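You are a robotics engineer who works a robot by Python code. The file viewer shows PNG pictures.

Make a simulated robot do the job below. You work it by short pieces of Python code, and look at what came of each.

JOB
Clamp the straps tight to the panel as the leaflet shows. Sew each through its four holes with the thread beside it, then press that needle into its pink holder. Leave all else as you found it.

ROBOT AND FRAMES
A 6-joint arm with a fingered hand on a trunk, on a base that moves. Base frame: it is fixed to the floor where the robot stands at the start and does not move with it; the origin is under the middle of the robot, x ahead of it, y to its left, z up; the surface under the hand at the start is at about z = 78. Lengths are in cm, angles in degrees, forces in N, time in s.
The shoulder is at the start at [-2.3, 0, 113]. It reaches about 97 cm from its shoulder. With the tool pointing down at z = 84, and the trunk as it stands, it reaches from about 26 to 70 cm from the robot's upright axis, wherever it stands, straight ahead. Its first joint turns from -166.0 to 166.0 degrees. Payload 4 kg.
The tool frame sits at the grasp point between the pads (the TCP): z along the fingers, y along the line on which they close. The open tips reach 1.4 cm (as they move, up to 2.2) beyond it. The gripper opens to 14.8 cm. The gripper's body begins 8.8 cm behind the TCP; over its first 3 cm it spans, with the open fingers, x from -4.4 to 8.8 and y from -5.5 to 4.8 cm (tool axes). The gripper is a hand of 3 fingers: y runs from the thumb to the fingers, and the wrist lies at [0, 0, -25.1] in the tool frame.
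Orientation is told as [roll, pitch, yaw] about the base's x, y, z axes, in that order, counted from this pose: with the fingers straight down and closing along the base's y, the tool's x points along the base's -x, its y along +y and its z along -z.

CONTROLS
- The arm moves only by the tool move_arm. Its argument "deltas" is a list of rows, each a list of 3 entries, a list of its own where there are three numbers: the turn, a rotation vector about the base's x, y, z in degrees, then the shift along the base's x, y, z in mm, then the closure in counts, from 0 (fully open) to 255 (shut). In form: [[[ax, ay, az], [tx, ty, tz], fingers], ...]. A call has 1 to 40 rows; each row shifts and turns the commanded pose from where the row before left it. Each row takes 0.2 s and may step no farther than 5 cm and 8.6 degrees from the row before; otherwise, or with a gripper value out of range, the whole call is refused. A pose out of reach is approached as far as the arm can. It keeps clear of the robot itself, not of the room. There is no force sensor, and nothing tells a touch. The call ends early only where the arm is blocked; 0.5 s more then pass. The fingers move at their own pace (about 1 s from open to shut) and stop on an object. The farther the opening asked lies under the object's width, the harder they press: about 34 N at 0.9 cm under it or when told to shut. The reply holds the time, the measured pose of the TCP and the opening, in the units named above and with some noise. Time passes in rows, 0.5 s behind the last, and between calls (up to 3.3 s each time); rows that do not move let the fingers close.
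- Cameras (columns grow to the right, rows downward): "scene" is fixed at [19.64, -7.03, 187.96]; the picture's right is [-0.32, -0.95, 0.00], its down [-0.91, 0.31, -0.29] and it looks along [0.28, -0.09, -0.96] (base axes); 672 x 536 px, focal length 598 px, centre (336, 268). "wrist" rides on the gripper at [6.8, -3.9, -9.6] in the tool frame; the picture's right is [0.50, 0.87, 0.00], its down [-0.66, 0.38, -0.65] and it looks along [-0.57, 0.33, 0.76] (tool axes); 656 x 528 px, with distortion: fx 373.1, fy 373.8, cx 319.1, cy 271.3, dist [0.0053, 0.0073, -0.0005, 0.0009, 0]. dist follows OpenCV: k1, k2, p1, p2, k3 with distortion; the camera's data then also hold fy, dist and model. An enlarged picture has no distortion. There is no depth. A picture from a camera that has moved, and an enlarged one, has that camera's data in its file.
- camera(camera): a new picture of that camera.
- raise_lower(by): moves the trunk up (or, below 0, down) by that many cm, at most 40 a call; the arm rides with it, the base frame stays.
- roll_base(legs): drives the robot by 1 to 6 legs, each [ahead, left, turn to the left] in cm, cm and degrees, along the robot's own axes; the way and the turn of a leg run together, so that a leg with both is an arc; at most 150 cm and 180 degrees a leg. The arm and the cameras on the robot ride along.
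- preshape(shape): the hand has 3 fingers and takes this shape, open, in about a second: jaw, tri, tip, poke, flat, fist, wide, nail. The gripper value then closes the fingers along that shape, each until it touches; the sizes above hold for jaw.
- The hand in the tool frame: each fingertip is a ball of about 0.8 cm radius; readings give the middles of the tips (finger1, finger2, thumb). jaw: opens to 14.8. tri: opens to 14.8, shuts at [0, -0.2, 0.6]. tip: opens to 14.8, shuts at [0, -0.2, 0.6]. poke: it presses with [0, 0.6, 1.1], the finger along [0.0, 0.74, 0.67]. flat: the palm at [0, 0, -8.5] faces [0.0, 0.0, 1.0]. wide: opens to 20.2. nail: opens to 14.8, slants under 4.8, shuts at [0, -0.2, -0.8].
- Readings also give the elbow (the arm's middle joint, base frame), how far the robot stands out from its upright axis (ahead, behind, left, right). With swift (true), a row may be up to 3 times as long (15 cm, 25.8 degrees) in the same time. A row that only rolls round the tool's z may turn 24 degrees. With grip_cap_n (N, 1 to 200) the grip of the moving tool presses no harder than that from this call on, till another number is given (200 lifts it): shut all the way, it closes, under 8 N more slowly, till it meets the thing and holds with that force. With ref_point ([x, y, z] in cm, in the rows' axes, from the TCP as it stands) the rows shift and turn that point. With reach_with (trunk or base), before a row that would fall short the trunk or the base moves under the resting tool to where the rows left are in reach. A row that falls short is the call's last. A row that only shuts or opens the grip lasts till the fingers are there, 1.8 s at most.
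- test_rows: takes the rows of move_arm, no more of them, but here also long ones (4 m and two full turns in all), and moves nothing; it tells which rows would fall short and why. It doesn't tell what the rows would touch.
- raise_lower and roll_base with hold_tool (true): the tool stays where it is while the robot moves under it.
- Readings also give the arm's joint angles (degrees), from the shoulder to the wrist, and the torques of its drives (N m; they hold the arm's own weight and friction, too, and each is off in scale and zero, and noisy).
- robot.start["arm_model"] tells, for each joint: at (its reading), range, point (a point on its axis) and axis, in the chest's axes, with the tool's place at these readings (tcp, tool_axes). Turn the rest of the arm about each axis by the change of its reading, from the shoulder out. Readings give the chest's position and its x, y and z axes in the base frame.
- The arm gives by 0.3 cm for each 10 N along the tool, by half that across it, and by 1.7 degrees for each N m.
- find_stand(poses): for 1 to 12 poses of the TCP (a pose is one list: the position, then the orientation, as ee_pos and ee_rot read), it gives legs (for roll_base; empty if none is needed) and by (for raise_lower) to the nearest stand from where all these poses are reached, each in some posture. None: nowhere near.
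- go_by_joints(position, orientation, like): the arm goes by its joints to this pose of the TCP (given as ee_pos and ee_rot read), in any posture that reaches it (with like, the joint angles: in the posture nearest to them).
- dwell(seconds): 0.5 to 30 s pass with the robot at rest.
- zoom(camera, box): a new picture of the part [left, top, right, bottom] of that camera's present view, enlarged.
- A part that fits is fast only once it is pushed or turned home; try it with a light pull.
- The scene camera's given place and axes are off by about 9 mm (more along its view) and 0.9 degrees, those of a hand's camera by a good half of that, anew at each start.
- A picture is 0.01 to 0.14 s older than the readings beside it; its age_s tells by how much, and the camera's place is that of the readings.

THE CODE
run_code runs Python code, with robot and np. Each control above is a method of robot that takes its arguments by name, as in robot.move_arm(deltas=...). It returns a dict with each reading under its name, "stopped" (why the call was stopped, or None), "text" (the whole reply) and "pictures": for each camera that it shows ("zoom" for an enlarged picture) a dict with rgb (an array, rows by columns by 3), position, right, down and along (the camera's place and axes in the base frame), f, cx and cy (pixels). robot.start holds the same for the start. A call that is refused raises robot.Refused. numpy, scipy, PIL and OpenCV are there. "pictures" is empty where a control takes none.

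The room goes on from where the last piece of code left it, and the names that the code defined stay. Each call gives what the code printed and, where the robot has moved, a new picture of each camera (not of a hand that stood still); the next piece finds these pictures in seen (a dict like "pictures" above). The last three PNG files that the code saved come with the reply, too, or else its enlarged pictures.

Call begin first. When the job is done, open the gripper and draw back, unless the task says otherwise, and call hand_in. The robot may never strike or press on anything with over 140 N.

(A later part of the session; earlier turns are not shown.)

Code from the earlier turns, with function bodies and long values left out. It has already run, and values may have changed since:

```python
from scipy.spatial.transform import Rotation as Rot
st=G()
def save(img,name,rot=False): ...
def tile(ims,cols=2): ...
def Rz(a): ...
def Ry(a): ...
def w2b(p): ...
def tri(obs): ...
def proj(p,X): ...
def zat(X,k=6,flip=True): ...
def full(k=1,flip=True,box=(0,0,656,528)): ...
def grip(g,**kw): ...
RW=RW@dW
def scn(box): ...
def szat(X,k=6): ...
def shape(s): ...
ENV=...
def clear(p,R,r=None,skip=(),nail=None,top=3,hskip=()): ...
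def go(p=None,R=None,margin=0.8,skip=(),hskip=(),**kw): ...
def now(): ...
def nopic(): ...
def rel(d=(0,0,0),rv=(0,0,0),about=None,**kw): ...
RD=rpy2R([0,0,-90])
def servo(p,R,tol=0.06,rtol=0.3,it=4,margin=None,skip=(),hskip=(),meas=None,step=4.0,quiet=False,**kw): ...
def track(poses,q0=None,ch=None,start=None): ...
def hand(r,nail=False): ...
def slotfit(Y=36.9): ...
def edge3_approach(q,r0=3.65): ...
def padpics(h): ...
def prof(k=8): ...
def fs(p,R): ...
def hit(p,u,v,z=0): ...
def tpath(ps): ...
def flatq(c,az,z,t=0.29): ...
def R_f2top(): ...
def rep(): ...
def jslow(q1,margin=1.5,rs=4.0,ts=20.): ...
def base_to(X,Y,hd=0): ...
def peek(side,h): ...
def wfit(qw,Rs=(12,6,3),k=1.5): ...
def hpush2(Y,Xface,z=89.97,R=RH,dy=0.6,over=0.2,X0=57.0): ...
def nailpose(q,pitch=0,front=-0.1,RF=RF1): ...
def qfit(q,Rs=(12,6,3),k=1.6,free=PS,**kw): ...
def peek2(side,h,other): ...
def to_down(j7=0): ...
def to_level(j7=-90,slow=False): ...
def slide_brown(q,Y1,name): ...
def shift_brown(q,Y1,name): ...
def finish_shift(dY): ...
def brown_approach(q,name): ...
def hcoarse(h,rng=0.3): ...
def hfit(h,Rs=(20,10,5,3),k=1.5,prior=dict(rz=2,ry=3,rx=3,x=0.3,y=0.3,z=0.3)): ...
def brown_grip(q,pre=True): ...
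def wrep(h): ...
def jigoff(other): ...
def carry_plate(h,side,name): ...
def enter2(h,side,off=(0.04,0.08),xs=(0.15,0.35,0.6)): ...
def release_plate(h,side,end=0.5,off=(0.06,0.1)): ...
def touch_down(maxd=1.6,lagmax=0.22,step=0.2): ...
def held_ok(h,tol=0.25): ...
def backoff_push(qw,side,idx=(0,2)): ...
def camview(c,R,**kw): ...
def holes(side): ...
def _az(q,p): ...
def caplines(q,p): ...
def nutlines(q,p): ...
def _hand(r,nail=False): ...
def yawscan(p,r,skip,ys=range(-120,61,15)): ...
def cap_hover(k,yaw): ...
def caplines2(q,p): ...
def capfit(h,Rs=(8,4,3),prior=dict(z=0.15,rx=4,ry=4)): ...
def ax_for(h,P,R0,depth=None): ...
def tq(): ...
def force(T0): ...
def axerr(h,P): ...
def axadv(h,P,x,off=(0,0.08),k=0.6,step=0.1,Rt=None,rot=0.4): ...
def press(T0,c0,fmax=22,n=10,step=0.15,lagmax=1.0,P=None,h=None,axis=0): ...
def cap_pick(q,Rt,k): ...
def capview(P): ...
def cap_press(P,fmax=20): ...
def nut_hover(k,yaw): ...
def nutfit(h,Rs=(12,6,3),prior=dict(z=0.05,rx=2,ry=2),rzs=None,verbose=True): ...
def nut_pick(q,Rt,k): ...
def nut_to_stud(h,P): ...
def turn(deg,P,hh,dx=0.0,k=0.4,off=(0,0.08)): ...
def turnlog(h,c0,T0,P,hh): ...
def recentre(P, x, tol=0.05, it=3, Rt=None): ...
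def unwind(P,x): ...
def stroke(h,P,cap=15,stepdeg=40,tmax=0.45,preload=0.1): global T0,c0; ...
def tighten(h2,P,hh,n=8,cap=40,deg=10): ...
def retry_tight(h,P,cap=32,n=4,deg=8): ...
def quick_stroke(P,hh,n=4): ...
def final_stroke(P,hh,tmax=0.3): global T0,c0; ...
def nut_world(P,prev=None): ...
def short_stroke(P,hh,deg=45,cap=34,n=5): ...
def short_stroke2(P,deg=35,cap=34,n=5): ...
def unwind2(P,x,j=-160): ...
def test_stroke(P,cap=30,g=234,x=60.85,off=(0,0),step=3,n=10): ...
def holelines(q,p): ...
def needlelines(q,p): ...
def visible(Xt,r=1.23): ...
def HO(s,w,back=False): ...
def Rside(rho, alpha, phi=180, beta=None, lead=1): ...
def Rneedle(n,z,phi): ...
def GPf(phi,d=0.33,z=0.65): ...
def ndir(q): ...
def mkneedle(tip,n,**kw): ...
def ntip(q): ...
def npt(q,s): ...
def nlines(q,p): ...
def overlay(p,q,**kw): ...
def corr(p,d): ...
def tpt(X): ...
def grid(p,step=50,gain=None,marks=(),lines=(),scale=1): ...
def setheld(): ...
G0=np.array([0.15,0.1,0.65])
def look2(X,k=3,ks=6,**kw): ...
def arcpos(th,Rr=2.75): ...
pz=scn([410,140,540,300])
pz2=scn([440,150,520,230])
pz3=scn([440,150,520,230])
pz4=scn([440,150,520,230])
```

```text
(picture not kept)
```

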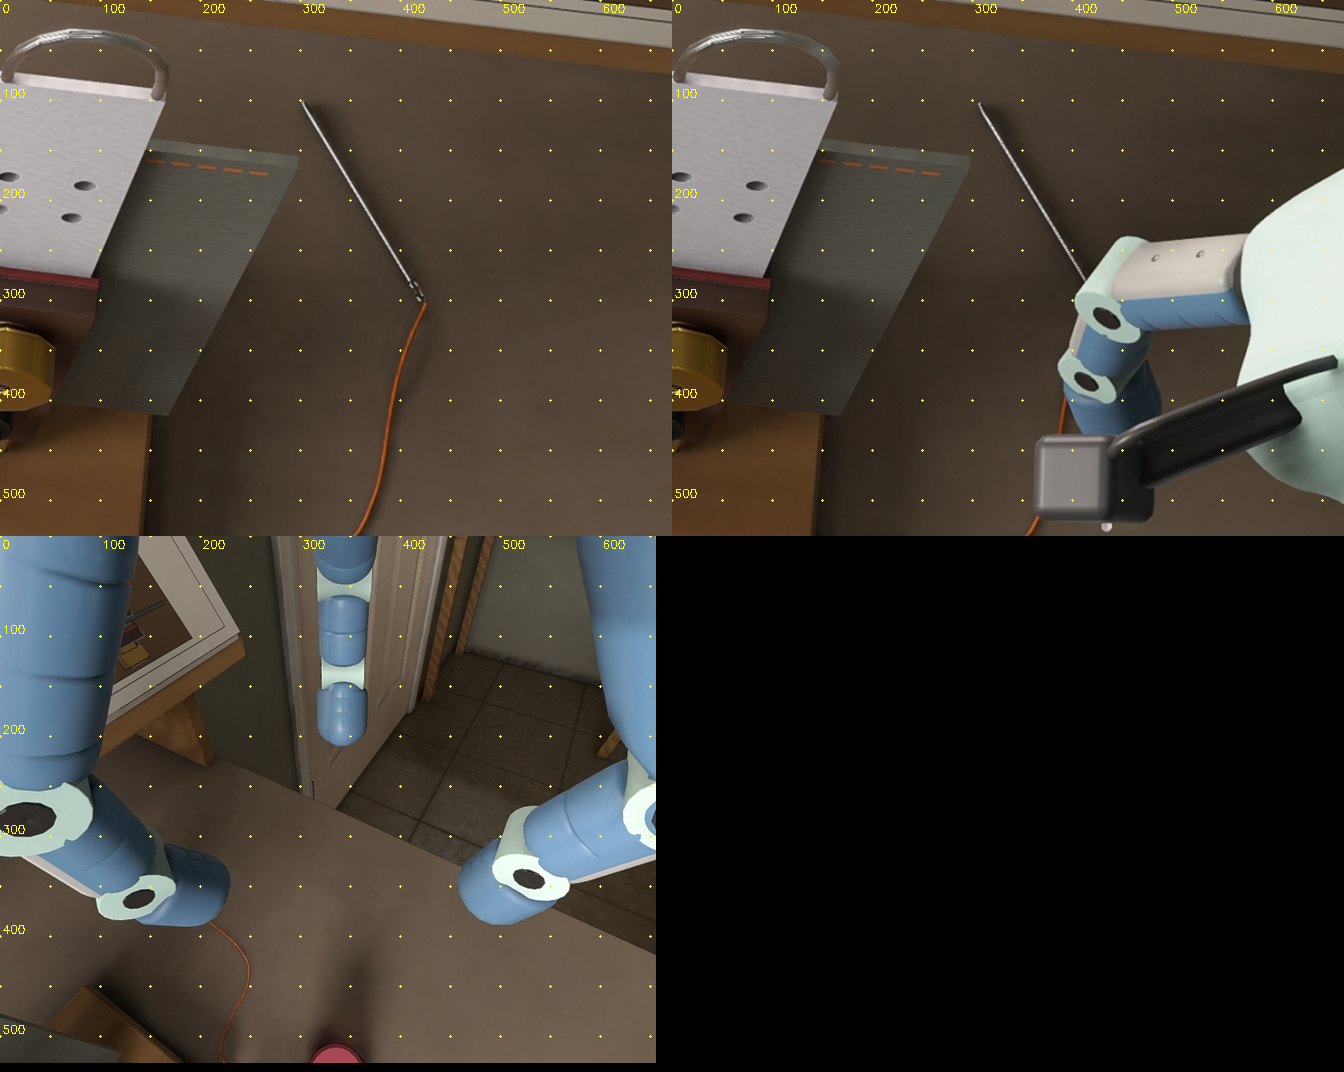

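```python
ENV['riser']=([72.3,-40,89.5],[97,10,92.4]); ENV['legR']=([72.3,-40,78],[97,-30,92]); ENV['legL']=([72.3,3,78],[97,10,92])
a=hit(pz4,307,104,78.02); b=hit(pz3,423,302,78.02); print(a.round(2),b.round(2),np.linalg.norm(a-b))
Rt=Rz(10)@Ry(-30)@Rz(110)@RD
H,N=hand(0.6); 
def lowpt(R,r=0.6,nail=False):
    H,N=_hand(r,nail); X=H[:,:3]@R.T; i=(X[:,2]-H[:,3]).argmin(); return X[i]-[0,0,H[i,3]],N[i]
lp,nm=lowpt(Rt); print(lp.round(2),nm)
tgt=b+(a-b)/7.1*1.3; tgt[2]=77.9
print(clear(tgt-lp,Rt,r=0.6,skip=('table',)))
qs=track([([58,-25,96],Rz(110)@RD),([60,-25,88],Rt),(tgt-lp+[0,0,2],Rt),(tgt-lp,Rt),(tgt-lp+[-12,-5,0],Rt)])
```

```text
[ 77.47 -19.45  78.02] [ 71.57 -23.22  78.02] 6.999769905891027
[-0.39  0.07 -1.86] f1tip
[(-0.76, 'leaflet', 'palm'), (-0.34, 'riser', 'palm'), (2.51, 'legR', 'th1')]
  q [  14.   45.   65.    2.   63. -123.] min|j6| 63  limit margin 49  minJ2 45 err 0.00
  q [  18.   42.   93.   56.   18. -187.] min|j6| 18  limit margin -15  minJ2 40 err 0.01
  q [  13.   65.   54.   26.   28. -151.] min|j6| 18  limit margin -7  minJ2 46 err 0.00
  q [  13.   67.   52.   27.   27. -151.] min|j6| 27  limit margin 21  minJ2 67 err 0.00
  q [  20.   53.   86.   69.   17. -202.] min|j6| 17  limit margin -30  minJ2 53 err 0.00
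at 3793 s; pictures: none, as the robot has not moved
```

```python
def trunk(by,hold=True):
    r=robot.raise_lower(by=by,hold_tool=hold); st.last=r; now(); st.p=w2b(st.tp); st.R=RW@st.tR; print('trunk',r['stopped'],st.last['trunk travel left (down, up)'],st.tp.round(2),st.last['joint angles'])
trunk(-16)
for tl,yw in((40,110),(42,100),(42,120)):
    Rt=Rz(10)@Ry(-tl)@Rz(yw)@RD; lp,nm=lowpt(Rt); print(tl,yw,lp.round(2),nm,clear(tgt-lp,Rt,r=0.6,skip=('table',)))
Rt=Rz(10)@Ry(-42)@Rz(110)@RD; lp,nm=lowpt(Rt)
qs=track([([58,-25,96],Rz(110)@RD),([63,-26,88],Rt),(tgt-lp+[0,0,2],Rt),(tgt-lp,Rt),(tgt-lp+[-8,-4,0],Rt)])
```

```text
trunk None [-11.9, 19.8] [ 58.26 -24.27  96.01] [14.5, 37.8, 0.0, 42.2, 3.1, 88.3, -12.2]
40 110 [-0.23  0.1  -1.91] f1tip [(0.76, 'leaflet', 'palm'), (1.52, 'riser', 'palm'), (2.36, 'legR', 'th1')]
42 100 [-0.19  0.24 -1.89] f1tip [(1.03, 'leaflet', 'palm'), (1.87, 'riser', 'palm'), (2.02, 'legR', 'th1')]
42 120 [-0.18 -0.03 -1.93] f1tip [(1.07, 'leaflet', 'palm'), (1.88, 'riser', 'palm'), (2.86, 'legR', 'th1')]
  q [  15.   38.   43.    3.   88. -123.] min|j6| 88  limit margin 27  minJ2 38 err 0.00
  q [  21.   26.   90.   60.   26. -187.] min|j6| 26  limit margin -15  minJ2 25 err 0.01
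  q [  15.   43.   68.   46.   25. -168.] min|j6| 24  limit margin -12  minJ2 29 err 0.00
  q [  15.   44.   68.   49.   23. -171.] min|j6| 23  limit margin 1  minJ2 44 err 0.00
  q [  21.   35.   87.   74.   23. -202.] min|j6| 22  limit margin -30  minJ2 35 err 0.00
at 3800 s; pictures: scene, wrist
```

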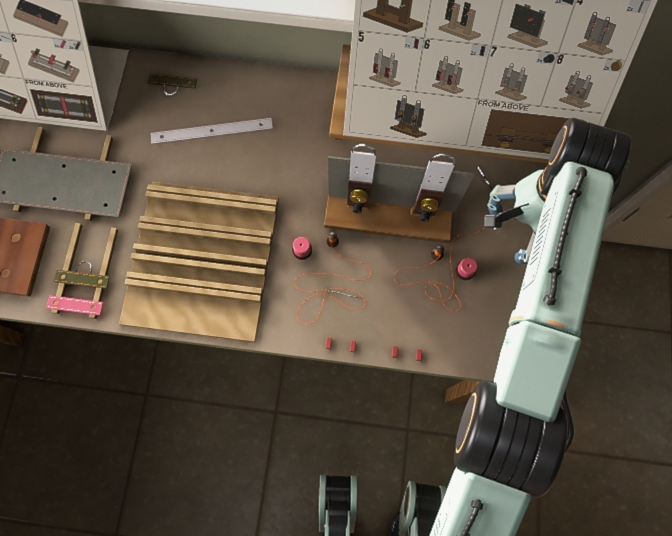

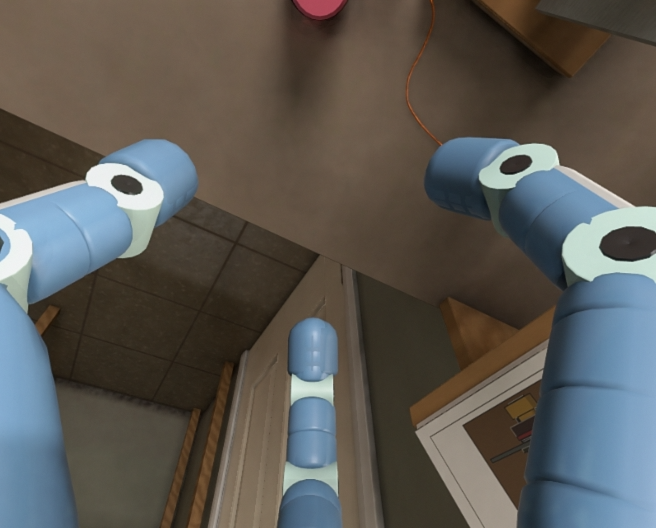

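```python
go([54,-24,95],quiet=True); trunk(-6)
Rt=Rz(-8)@Ry(-43)@Rz(115)@RD; lp,nm=lowpt(Rt); print(lp.round(2),nm,clear(tgt-lp,Rt,r=0.6,skip=('table',)))
qs=track([([56,-25,94],Rz(105)@RD),([65,-25,87],Rt),(tgt-lp+[0,0,2],Rt),(tgt-lp,Rt),(tgt-lp+[-8,-3,0],Rt)])
```

```text
trunk None [-5.9, 25.8] [ 54.05 -24.16  94.97] [16.3, 24.1, 0.0, 55.7, 3.9, 87.2, -14.0]
[-0.15  0.09 -1.93] f1tip [(1.39, 'leaflet', 'palm'), (1.79, 'PJ', 'palm'), (2.13, 'riser', 'palm')]
  q [  16.   29.   49.    4.   89. -119.] min|j6| 87  limit margin 26  minJ2 24 err 0.00
  q [  15.   19.   90.   20.   16. -136.] min|j6| 16  limit margin 35  minJ2 18 err 0.01
  q [  11.   33.   73.    7.   18. -120.] min|j6| 16  limit margin 41  minJ2 22 err 0.00
  q [  11.   34.   74.    7.   16. -120.] min|j6| 16  limit margin 52  minJ2 34 err 0.00
  q [  15.   24.   94.   45.    8. -160.] min|j6| 8  limit margin 12  minJ2 24 err 0.01
at 3807 s; pictures: scene, wrist
```

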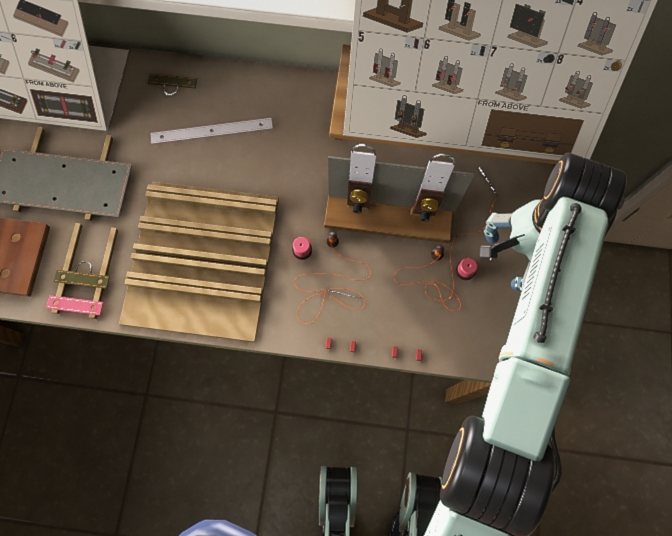

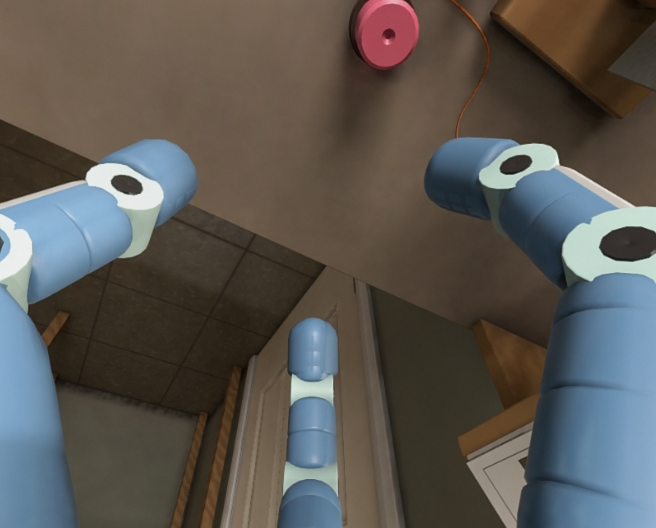

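```python
grip(246,grip_cap_n=15)
go([56,-25,94],Rz(105)@RD,quiet=True); go([63,-25,87],Rt,quiet=True); now(); pA=zat(tgt,2)
lp,nm=lowpt(Rt,0.95)
go(tgt-lp+[-2.5,0,2.2],Rt,quiet=True,step=2); now(); pB=zat(tgt,2); print(st.last['joint angles'],st.tips.tolist())
nopic(); save(tile([grid(pA,marks=[a,b,tgt]),grid(pB,marks=[a,b,tgt,st.tp+lp])],2),'a.png')
```

```text
[11.3, 28.7, 0.0, 80.3, 10.5, 14.8, -124.1] [[0.84, 0.4, 0.62], [-0.87, 0.51, 0.54], [0.06, -1.02, 0.6]]
at 3821 s; pictures: scene, wrist, z.png, a.png
```

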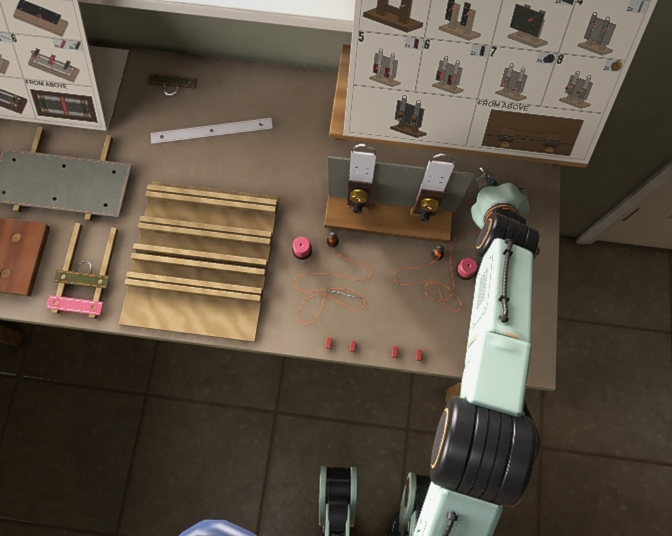

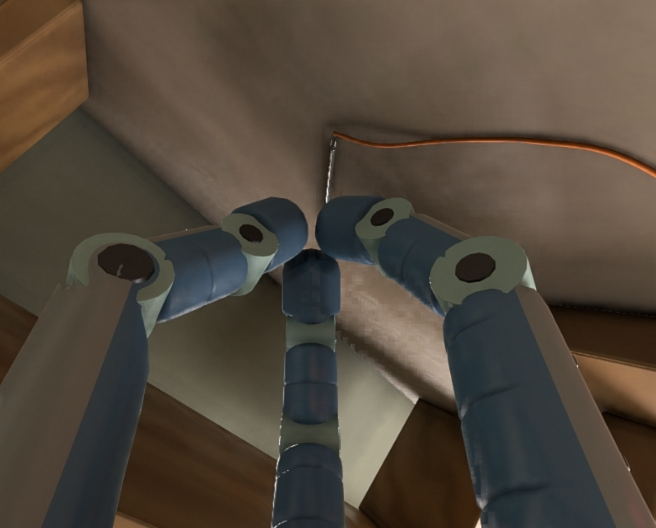

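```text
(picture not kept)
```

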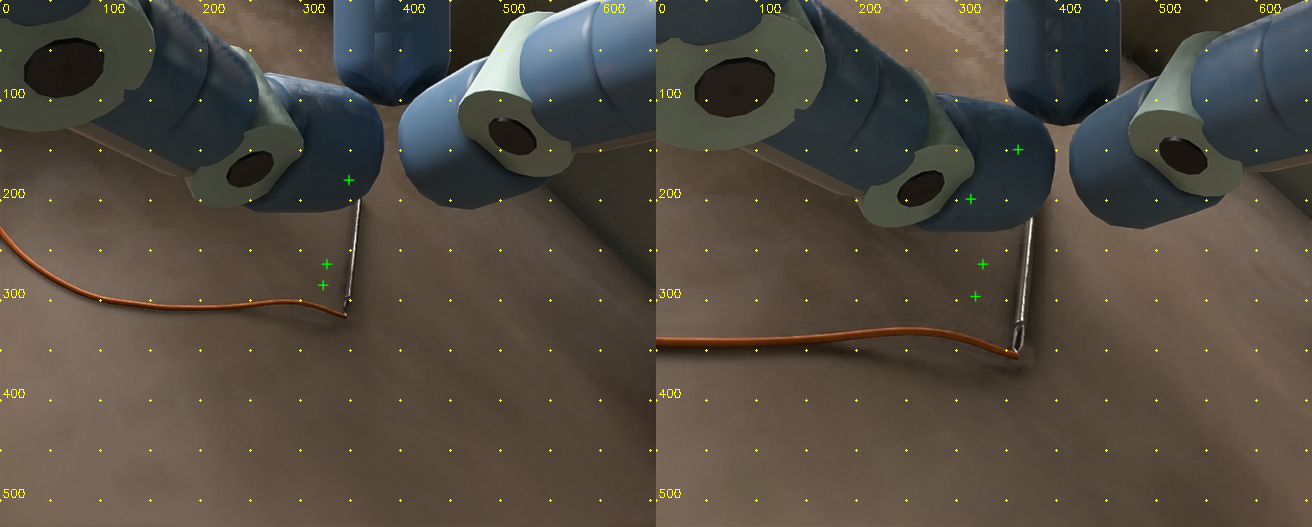

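```python
print(hit(pA,346,315,78.02).round(2),hit(pA,358,205,78.02).round(2)); print(hit(pB,362,353,78.02).round(2),hit(pB,374,222,78.02).round(2)); print(tri([(pA,346,315),(pB,362,353)]))
robot.dwell(seconds=2); now(); pC=zat(tgt,2)
nopic(); save(tile([grid(pB),grid(pC)],2),'a.png')
```

```text
[ 71.52 -24.38  78.02] [ 76.65 -20.7   78.02]
[ 71.5  -24.54  78.02] [ 75.15 -21.88  78.02]
(array([ 66.717, -25.699,  81.287]), [0.039, 0.039])
at 3827 s; pictures: scene, wrist, z.png, a.png
```

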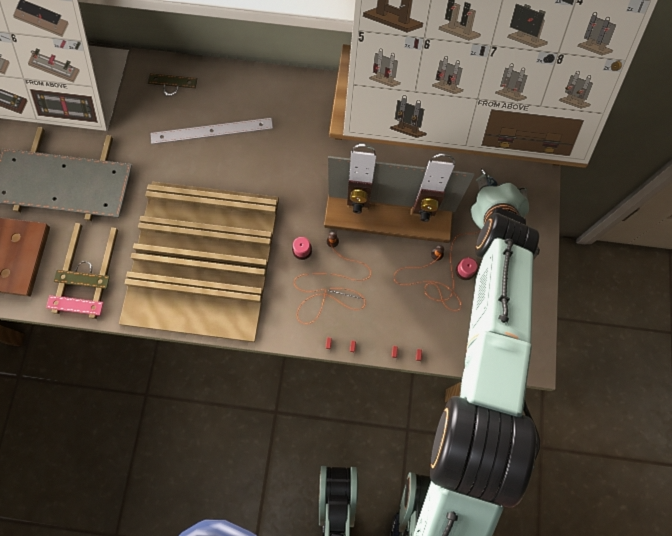

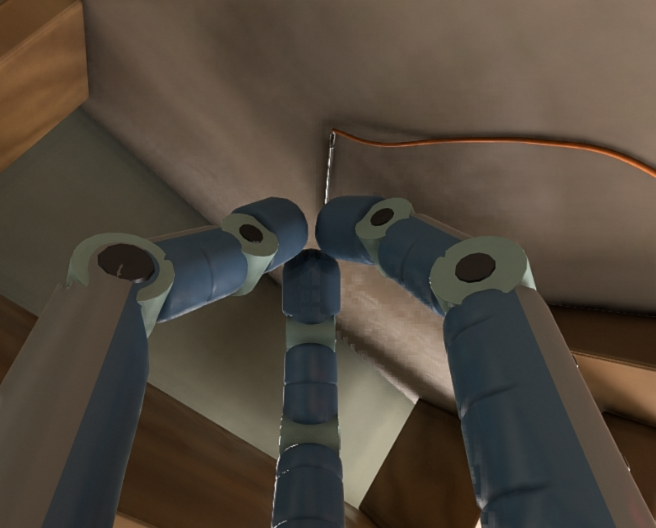

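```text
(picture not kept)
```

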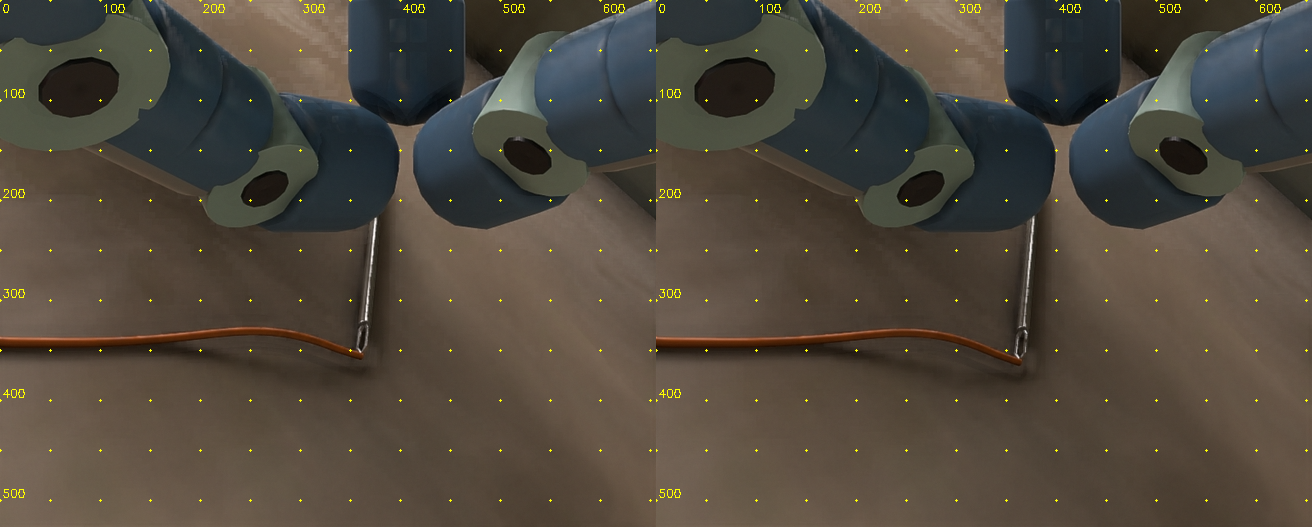

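```python
b=hit(pC,365,360,78.02); a=hit(pC,377,222,78.02); u=(a-b)/np.linalg.norm(a-b); tgt=b+u*1.6+[0,-0.05,0]; tgt[2]=77.9
lp=Rt@np.array([0.97*0.866,0.97*0.5,0.6])+[0,0,-0.88]; print(b.round(2),u.round(2),lp.round(2),lowpt(Rt,0.95))
servo(tgt-lp+[0,0,0.9],Rt,tol=0.08,it=3,margin=0.3,skip=('table',)); p1=zat(tgt,3)
servo(tgt-lp+[0,0,0.3],Rt,tol=0.08,it=2); p2=zat(tgt,3); print(st.tips.tolist(),tq())
nopic(); save(tile([grid(p1,marks=[tgt,p1['tp']+lp]),grid(p2,marks=[tgt,st.tp+lp])],2),'a.png')
```

```text
[ 71.43 -24.68  78.02] [0.81 0.59 0.  ] [-0.28  0.13 -1.98] (array([-0.397,  0.157, -2.165]), 'f1tip')
servo 3 at [ 73.05 -23.88  80.76] err [-0.03 -0.04  0.02] [-0.02 -0.22 -0.1 ] w 0.52
servo 2 at [ 73.05 -23.97  80.23] err [-0.04  0.06 -0.05] [-0.    0.28  0.53] w 0.57
[[0.84, 0.4, 0.62], [-0.87, 0.51, 0.54], [0.06, -1.02, 0.6]] [ -0.14 -24.76  -5.69   0.04  -0.75   0.01]
at 3839 s; pictures: scene, wrist, z.png, a.png
```

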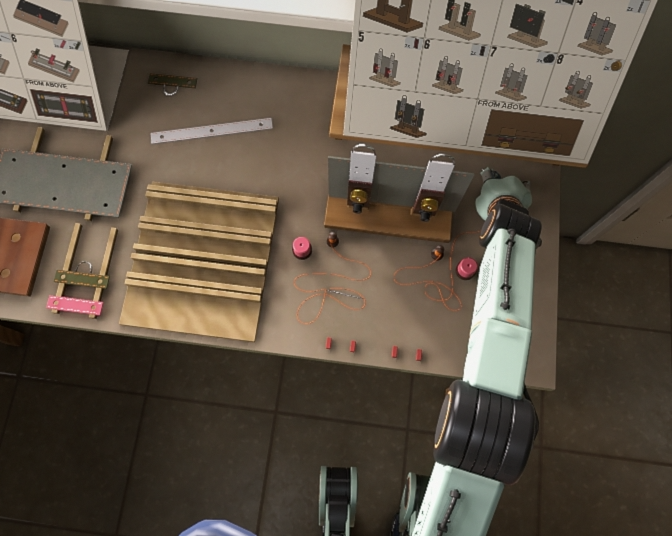

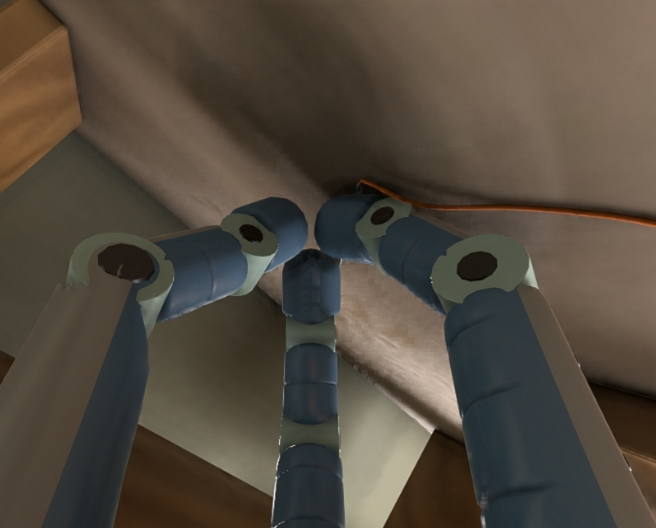

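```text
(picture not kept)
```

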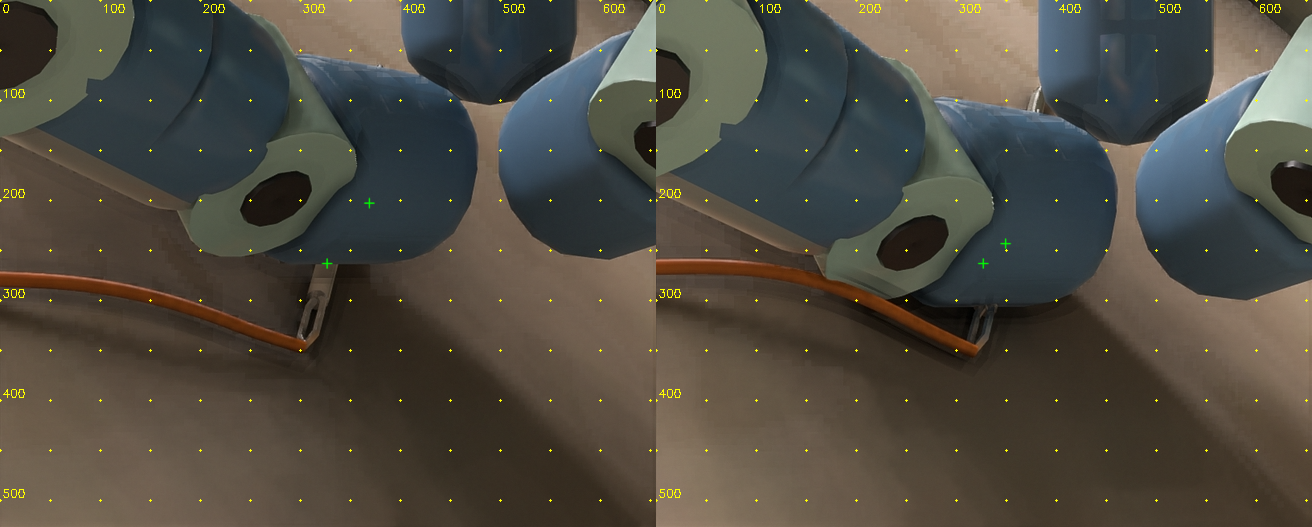

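```python
T0=tq(); rel([0,0,-0.32],step=0.1); now(); print(st.tp.round(2),st.tips.tolist(),force(T0).round(1)); p1=zat(st.tp+lp,3)
rel(-u*2,step=0.25); now(); print(st.tp.round(2),st.tips.tolist(),force(T0).round(1)); p2=zat(st.tp+lp,3)
nopic(); save(tile([grid(p1),grid(p2)],2),'a.png')
```

```text
[ 73.   -23.86  80.01] [[0.85, 0.45, 0.55], [-0.87, 0.51, 0.54], [0.06, -1.02, 0.6]] [-0.5  0.6  4.3]
[ 71.45 -25.01  80.14] [[1.02, 0.47, 0.54], [-0.87, 0.51, 0.54], [0.06, -1.02, 0.6]] [-3.1  2.   7.9]
at 3847 s; pictures: scene, wrist, z.png, a.png
```

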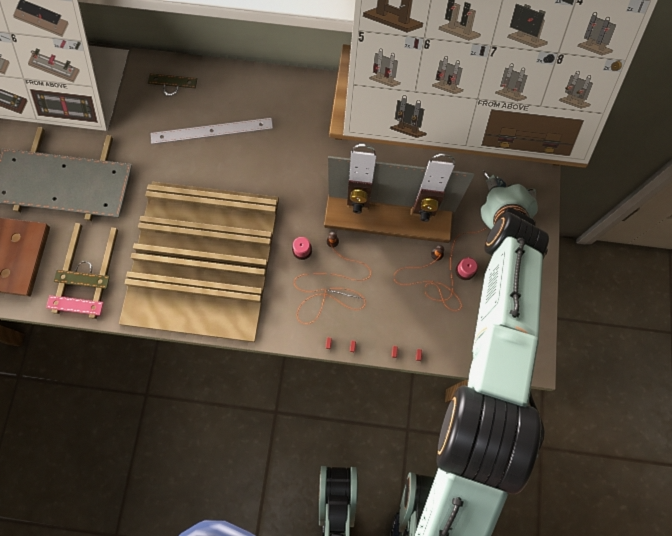

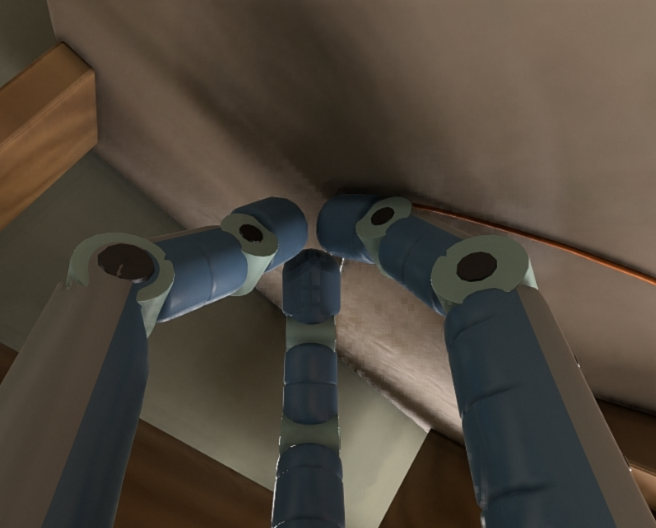

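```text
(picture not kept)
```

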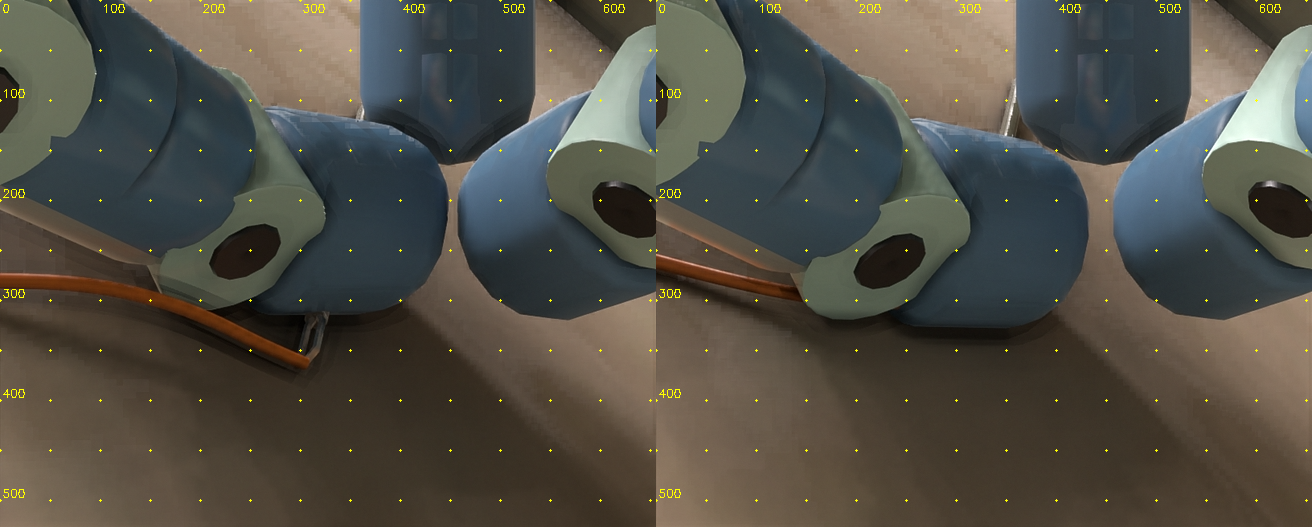

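```python
rel([0,0,1.2],step=0.3); rel([-1.5,0,0.6]); now(); p1=zat(tgt,2.5); pz=scn([450,150,530,230])
nopic(); save(tile([grid(p1,marks=[b,tgt]),grid(pz,marks=[b,tgt])],2),'a.png')
```

```text
at 3854 s; pictures: scene, wrist, z.png, a.png
```

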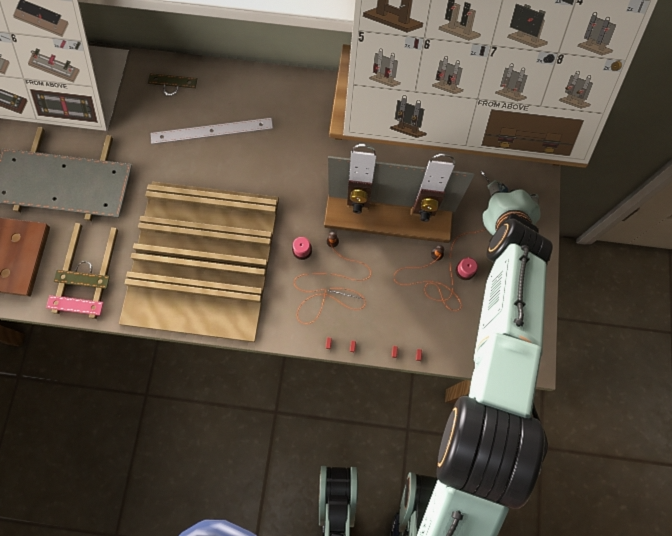

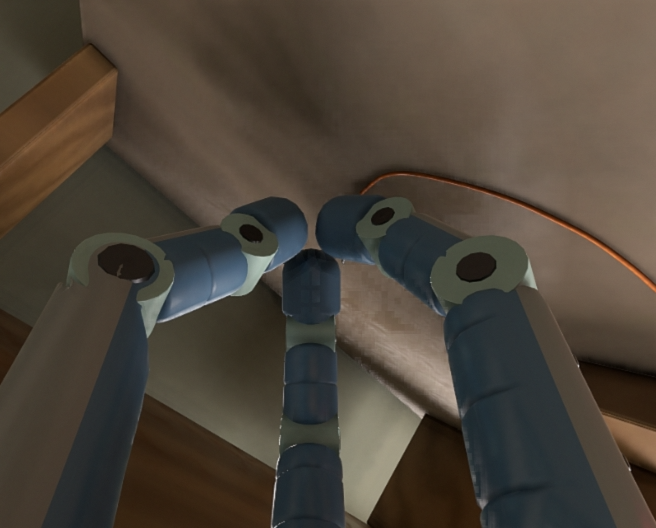

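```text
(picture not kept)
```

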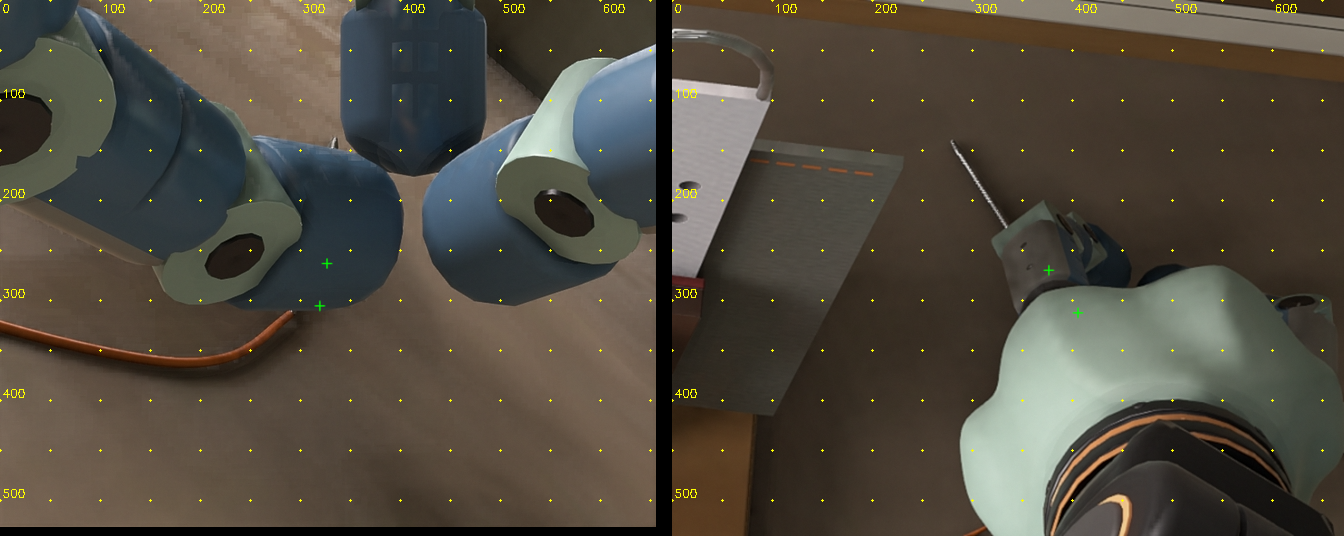

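```python
print(hit(pz,280,142,78.02).round(2))
for uv in((290,315),(240,357),(200,365),(100,348),(0,325)): print(hit(p1,*uv,77.96).round(2))
t2=hit(p1,150,358,77.96); t2[2]=77.9
servo(t2-lp+[0,0,0.5],Rt,tol=0.1,it=2); T0=tq(); rel([0,0,-0.55],step=0.15); now(); print(st.tp.round(2),st.tips.tolist(),force(T0).round(1)); p2=zat(st.tp+lp,2)
rel([-3,0,0],step=0.3); now(); print(st.tp.round(2),st.tips.tolist(),force(T0).round(1),st.last['joint angles']); p3=zat(st.tp+lp,2); pz=scn([450,150,530,230])
nopic(); save(tile([grid(p2),grid(p3),grid(pz)],2),'a.png')
```

```text
[ 76.4  -20.7   78.02]
[ 70.73 -24.69  77.96]
[ 69.17 -25.15  77.96]
[ 68.43 -25.1   77.96]
[ 67.22 -24.54  77.96]
[ 66.21 -23.96  77.96]
servo 1 at [ 68.03 -24.9   80.41] err [ 0.04 -0.06 -0.03] [-0.02 -0.15 -0.03] w 0.54
[ 68.08 -24.96  80.09] [[0.75, 0.43, 0.44], [-0.87, 0.51, 0.54], [0.06, -1.02, 0.6]] [-0.3 -0.5  1.4]
[ 64.96 -24.96  80.09] [[0.68, 0.46, 0.67], [-0.87, 0.51, 0.54], [0.06, -1.02, 0.6]] [-2.3 -0.3  7.4] [14.5, 23.9, 0.0, 93.6, 38.9, 8.3, -154.2]
at 3866 s; pictures: scene, wrist, z.png, a.png
```

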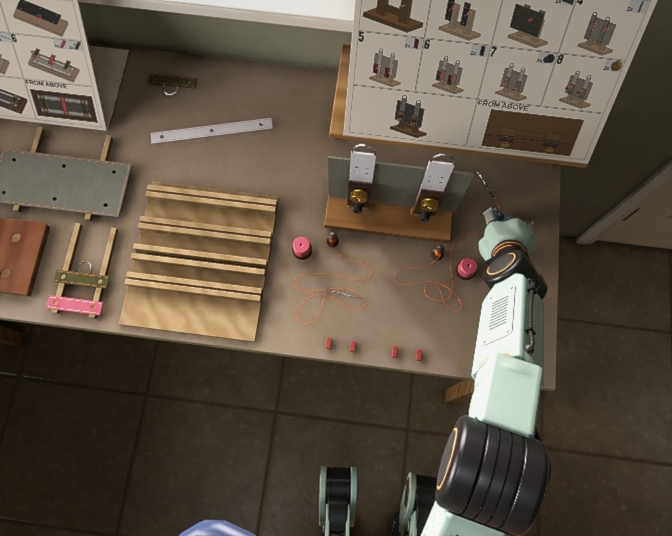

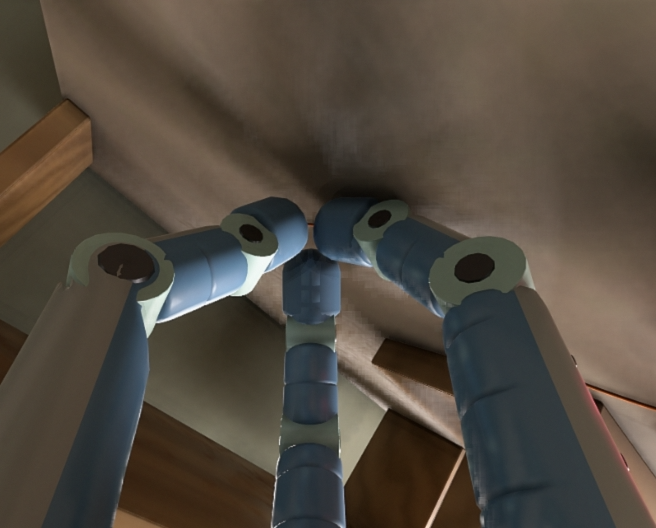

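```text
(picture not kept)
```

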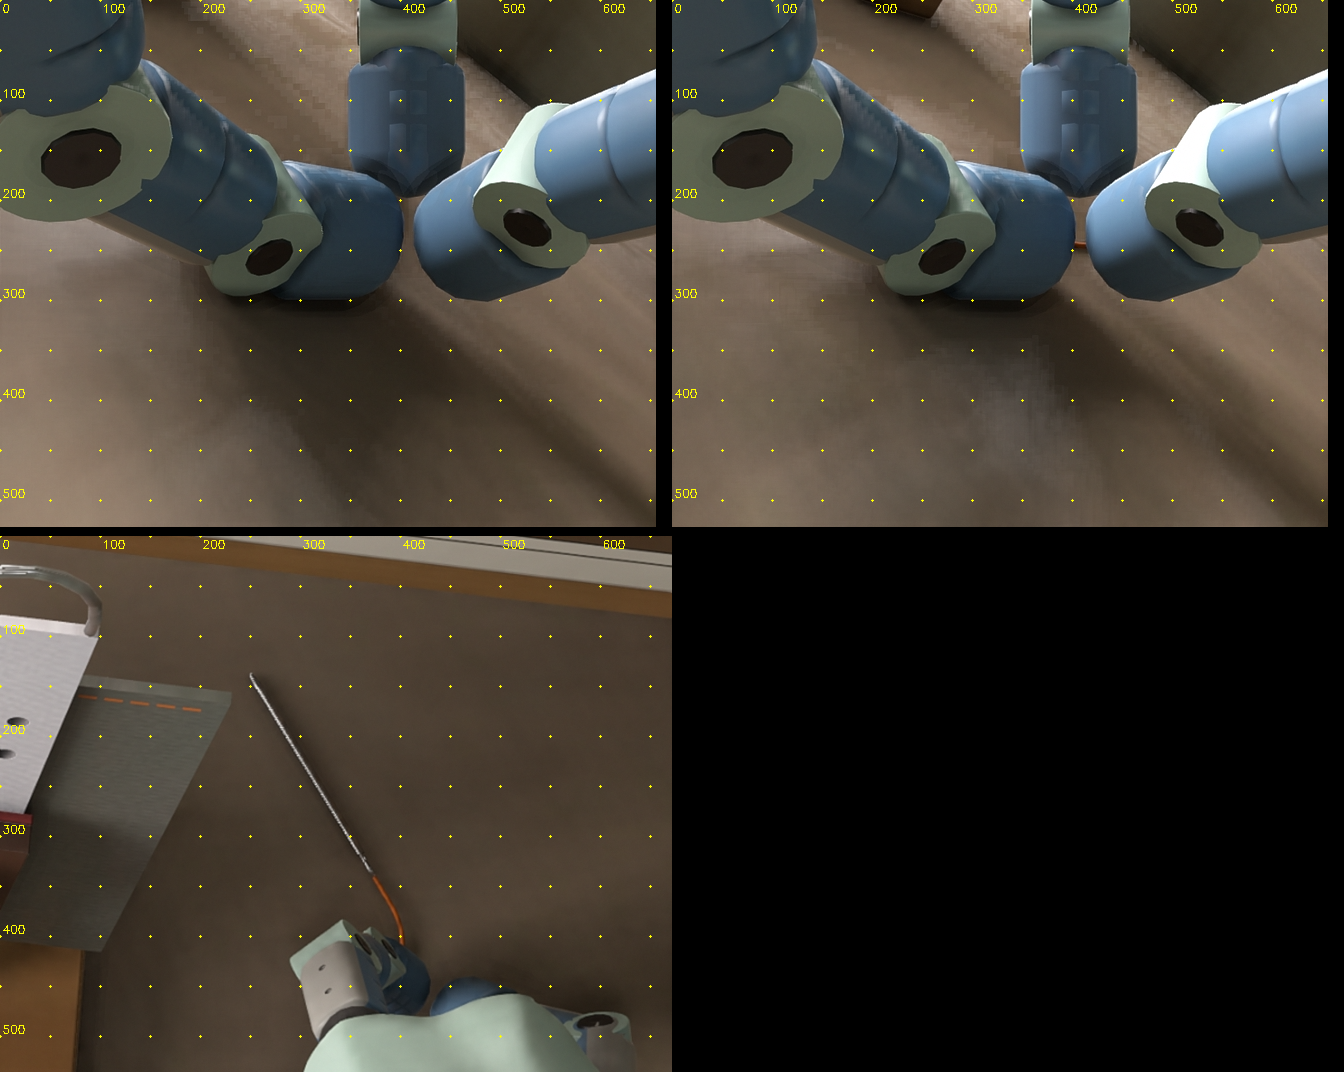

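```python
rel([1,0,3],step=0.5); Rn=Rz(75)@RD
qs=track([([66,-25.5,86],Rz(-8)@Ry(-25)@Rz(100)@RD),([62,-25.5,88],Rn)])
go([66,-25.5,86],Rz(-8)@Ry(-25)@Rz(100)@RD,quiet=True); go([62,-25.5,88],Rn,quiet=True); shape('nail'); grip(150); now()
p1=full(); pz=scn([420,150,540,300]); print(st.last['joint angles'])
nopic(); save(tile([grid(p1),grid(pz)],2),'a.png')
```

```text
q [  15.   29.   66.    7.   47. -107.] min|j6| 19  limit margin 45  minJ2 23 err 0.01
  q [ 15.  48.  22.   4.  97. -87.] min|j6| 54  limit margin 18  minJ2 30 err 0.00
[15.3, 46.6, 0.0, 24.9, 3.5, 95.4, -87.7]
at 3878 s; pictures: scene, wrist, z.png, a.png
```

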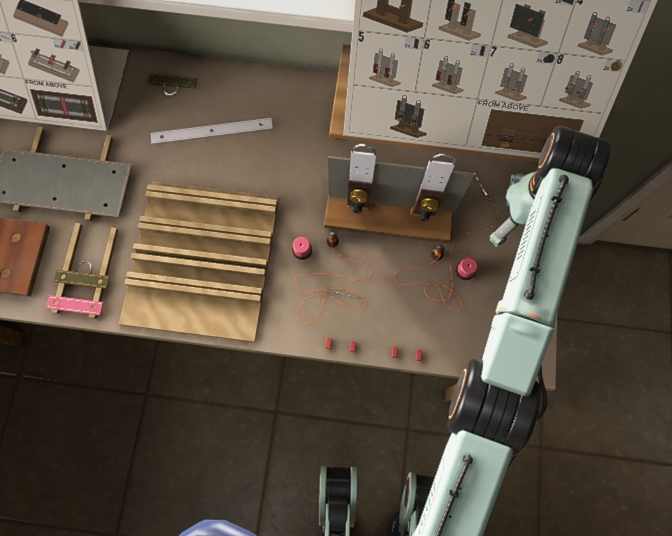

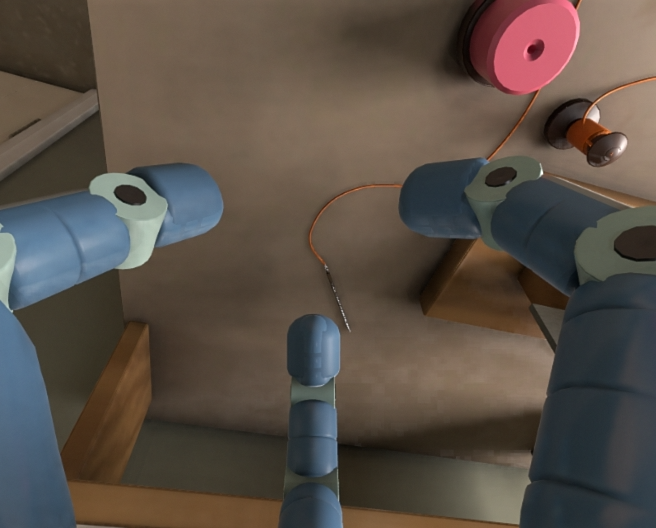

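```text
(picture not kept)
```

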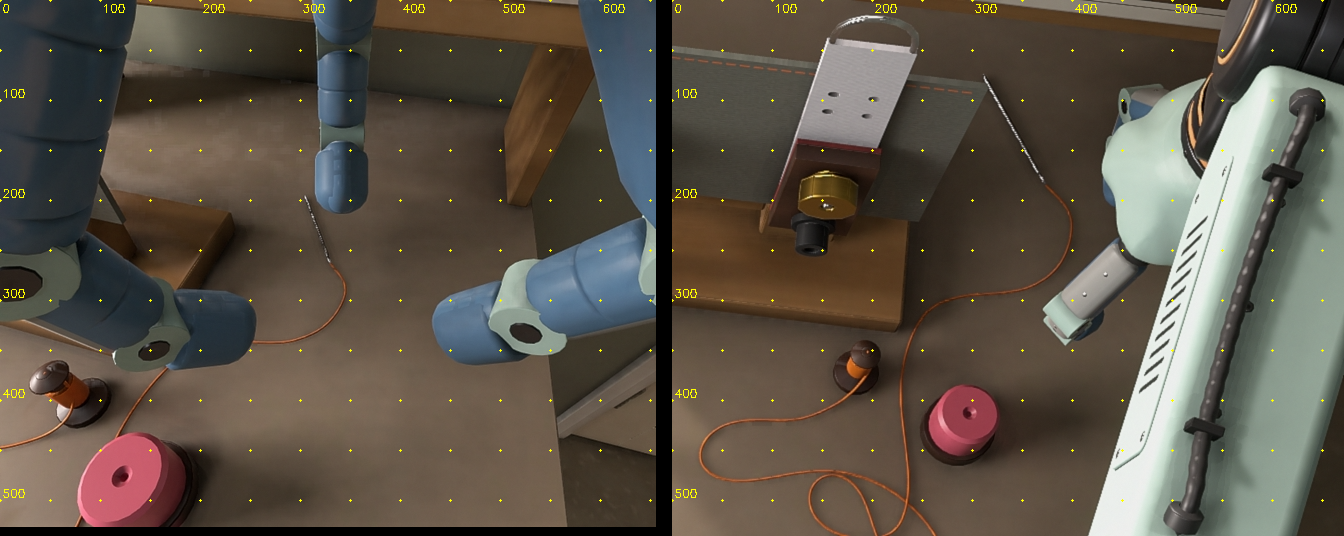

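```python
TP=[hit(p1,*uv,77.96) for uv in((331,265),(345,290),(335,318),(305,338),(260,342))]; print(np.round(TP,2))
c=TP[2].copy(); u=TP[1]-TP[3]; u/=np.linalg.norm(u)
cands=[]
for phi in(0,60,120,180,240,300):
    R=Rneedle(u,[0,0,-1],phi); yw=np.degrees(Rot.from_matrix(R@RD.T).as_rotvec()[2]); print(phi,round(yw),clear(c+[0,0,0.5],R,r=2,skip=('table',)))
```

```text
[[ 69.98 -22.83  77.96]
 [ 68.24 -24.23  77.96]
 [ 66.1  -24.16  77.96]
 [ 64.37 -22.85  77.96]
 [ 63.46 -20.47  77.96]]
0 -110 [(-4.47, 'leaflet', 'cam'), (-2.06, 'riser', 'cam'), (2.06, 'legR', 'f11')]
60 -50 [(0.69, 'leaflet', 'cam'), (1.25, 'riser', 'cam'), (2.8, 'PJ', 'cam')]
120 10 [(0.7, 'leaflet', 'palm'), (1.4, 'riser', 'palm'), (2.06, 'legR', 'f21')]
180 70 [(0.7, 'leaflet', 'palm'), (1.4, 'riser', 'palm'), (3.45, 'PJ', 'wrist')]
240 130 [(0.7, 'leaflet', 'palm'), (1.4, 'riser', 'palm'), (2.06, 'legR', 'th1')]
300 -170 [(-2.08, 'leaflet', 'cam'), (-1.34, 'legR', 'cam'), (-1.34, 'riser', 'cam')]
at 3878 s; pictures: none, as the robot has not moved
```

```python
c=np.array([65.15,-23.62,77.96]); u=TP[2]-TP[3]; u/=np.linalg.norm(u); R=Rneedle(u,[0,0,-1],180); print(clear(c+[0,0,0.5],R,r=2,skip=('table',)))
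grip(212,grip_cap_n=5); now(); print(st.tips.tolist())
pg=c-R@GPf(180,0.3,0)
go(pg+[0,0,3],R,quiet=True); servo(pg+[0,0,1.3],R,tol=0.08,it=3); p2=zat(c,2.5)
nopic(); save(grid(p2,marks=TP+[c]),'a.png')
```

```text
[(1.59, 'leaflet', 'palm'), (2.35, 'riser', 'palm'), (2.77, 'PJ', 'wrist')]
[[1.87, 1.04, -0.69], [-1.8, 0.95, -0.84], [0.04, -2.08, -0.83]]
Traceback (most recent call last):
  File "code267", line 4, in <module>
    go(pg+[0,0,3],R,quiet=True); servo(pg+[0,0,1.3],R,tol=0.08,it=3); p2=zat(c,2.5)
    ~~^^^^^^^^^^^^^^^^^^^^^^^^^
  File "code30", line 48, in go
    if c[0]<margin: raise RuntimeError('clearance %s'%(c,))
                    ^^^^^^^^^^^^^^^^^^^^^^^^^^^^^^^^^^^^^^^
RuntimeError: clearance (0.66, 'leaflet', 'f21')
at 3884 s; pictures: scene, wrist
```

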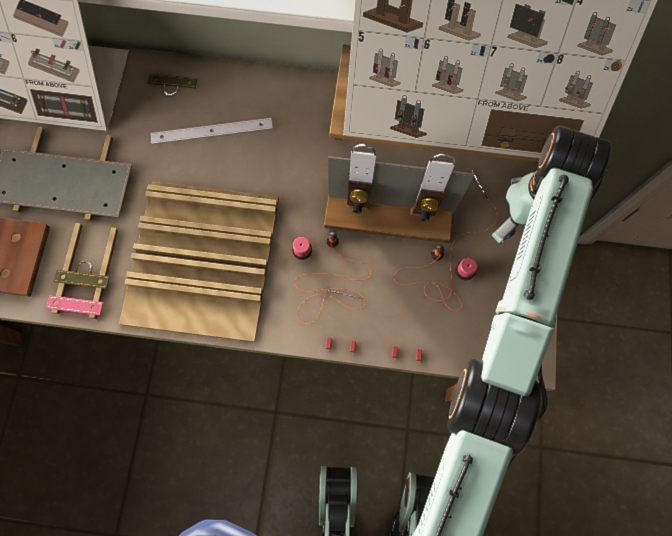

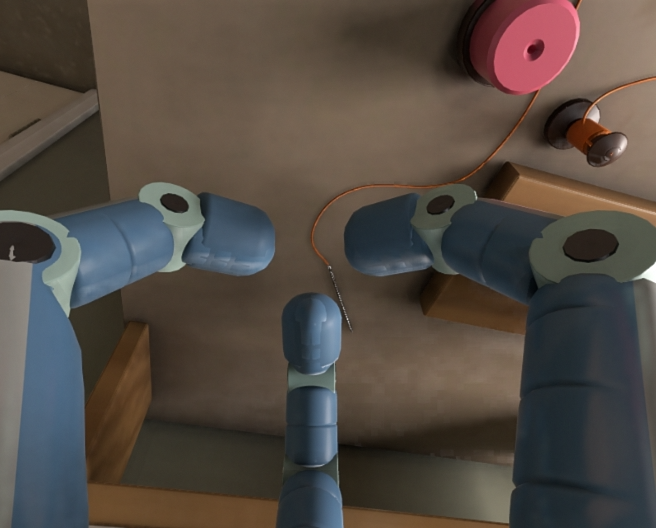

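```python
go([62.5,-24.5,82],R,quiet=True); servo(pg+[0,0,1.3],R,tol=0.08,it=3,margin=0.3); p2=zat(c,2.5)
nopic(); save(grid(p2,marks=TP+[c]),'a.png')
```

```text
Traceback (most recent call last):
  File "code39", line 12, in rel
    kw.setdefault('quiet',True); return mv(p+d,Q@R,**kw)
                                        ~~^^^^^^^^^^^^^^
  File "code12", line 3, in mv
    return move(None if pW is None else w2b(pW), None if RWt is None else RW@RWt, **kw)
  File "code6", line 18, in move
    r=send(rows_to(st.p,st.R,p,R,g,step,astep,n),**kw)
  File "code18", line 11, in send
    if 'every row is in reach' not in t: raise RuntimeError(t)
                                         ^^^^^^^^^^^^^^^^^^^^^
RuntimeError: would fall short: row 2 (row 2: the arm is stretched; short by 0.4 cm and 0.0 degrees; the last pose is in reach with the trunk moved by 20.0 cm; with reach_with the robot looks for a place from which the rows are in reach)
fingertips at the last pose, as now bent (base frame): [[48.6, -47.6, 79.9], [50.2, -50.8, 80.0], [46.7, -50.6, 80.0]]
at 3889 s; pictures: scene, wrist
```

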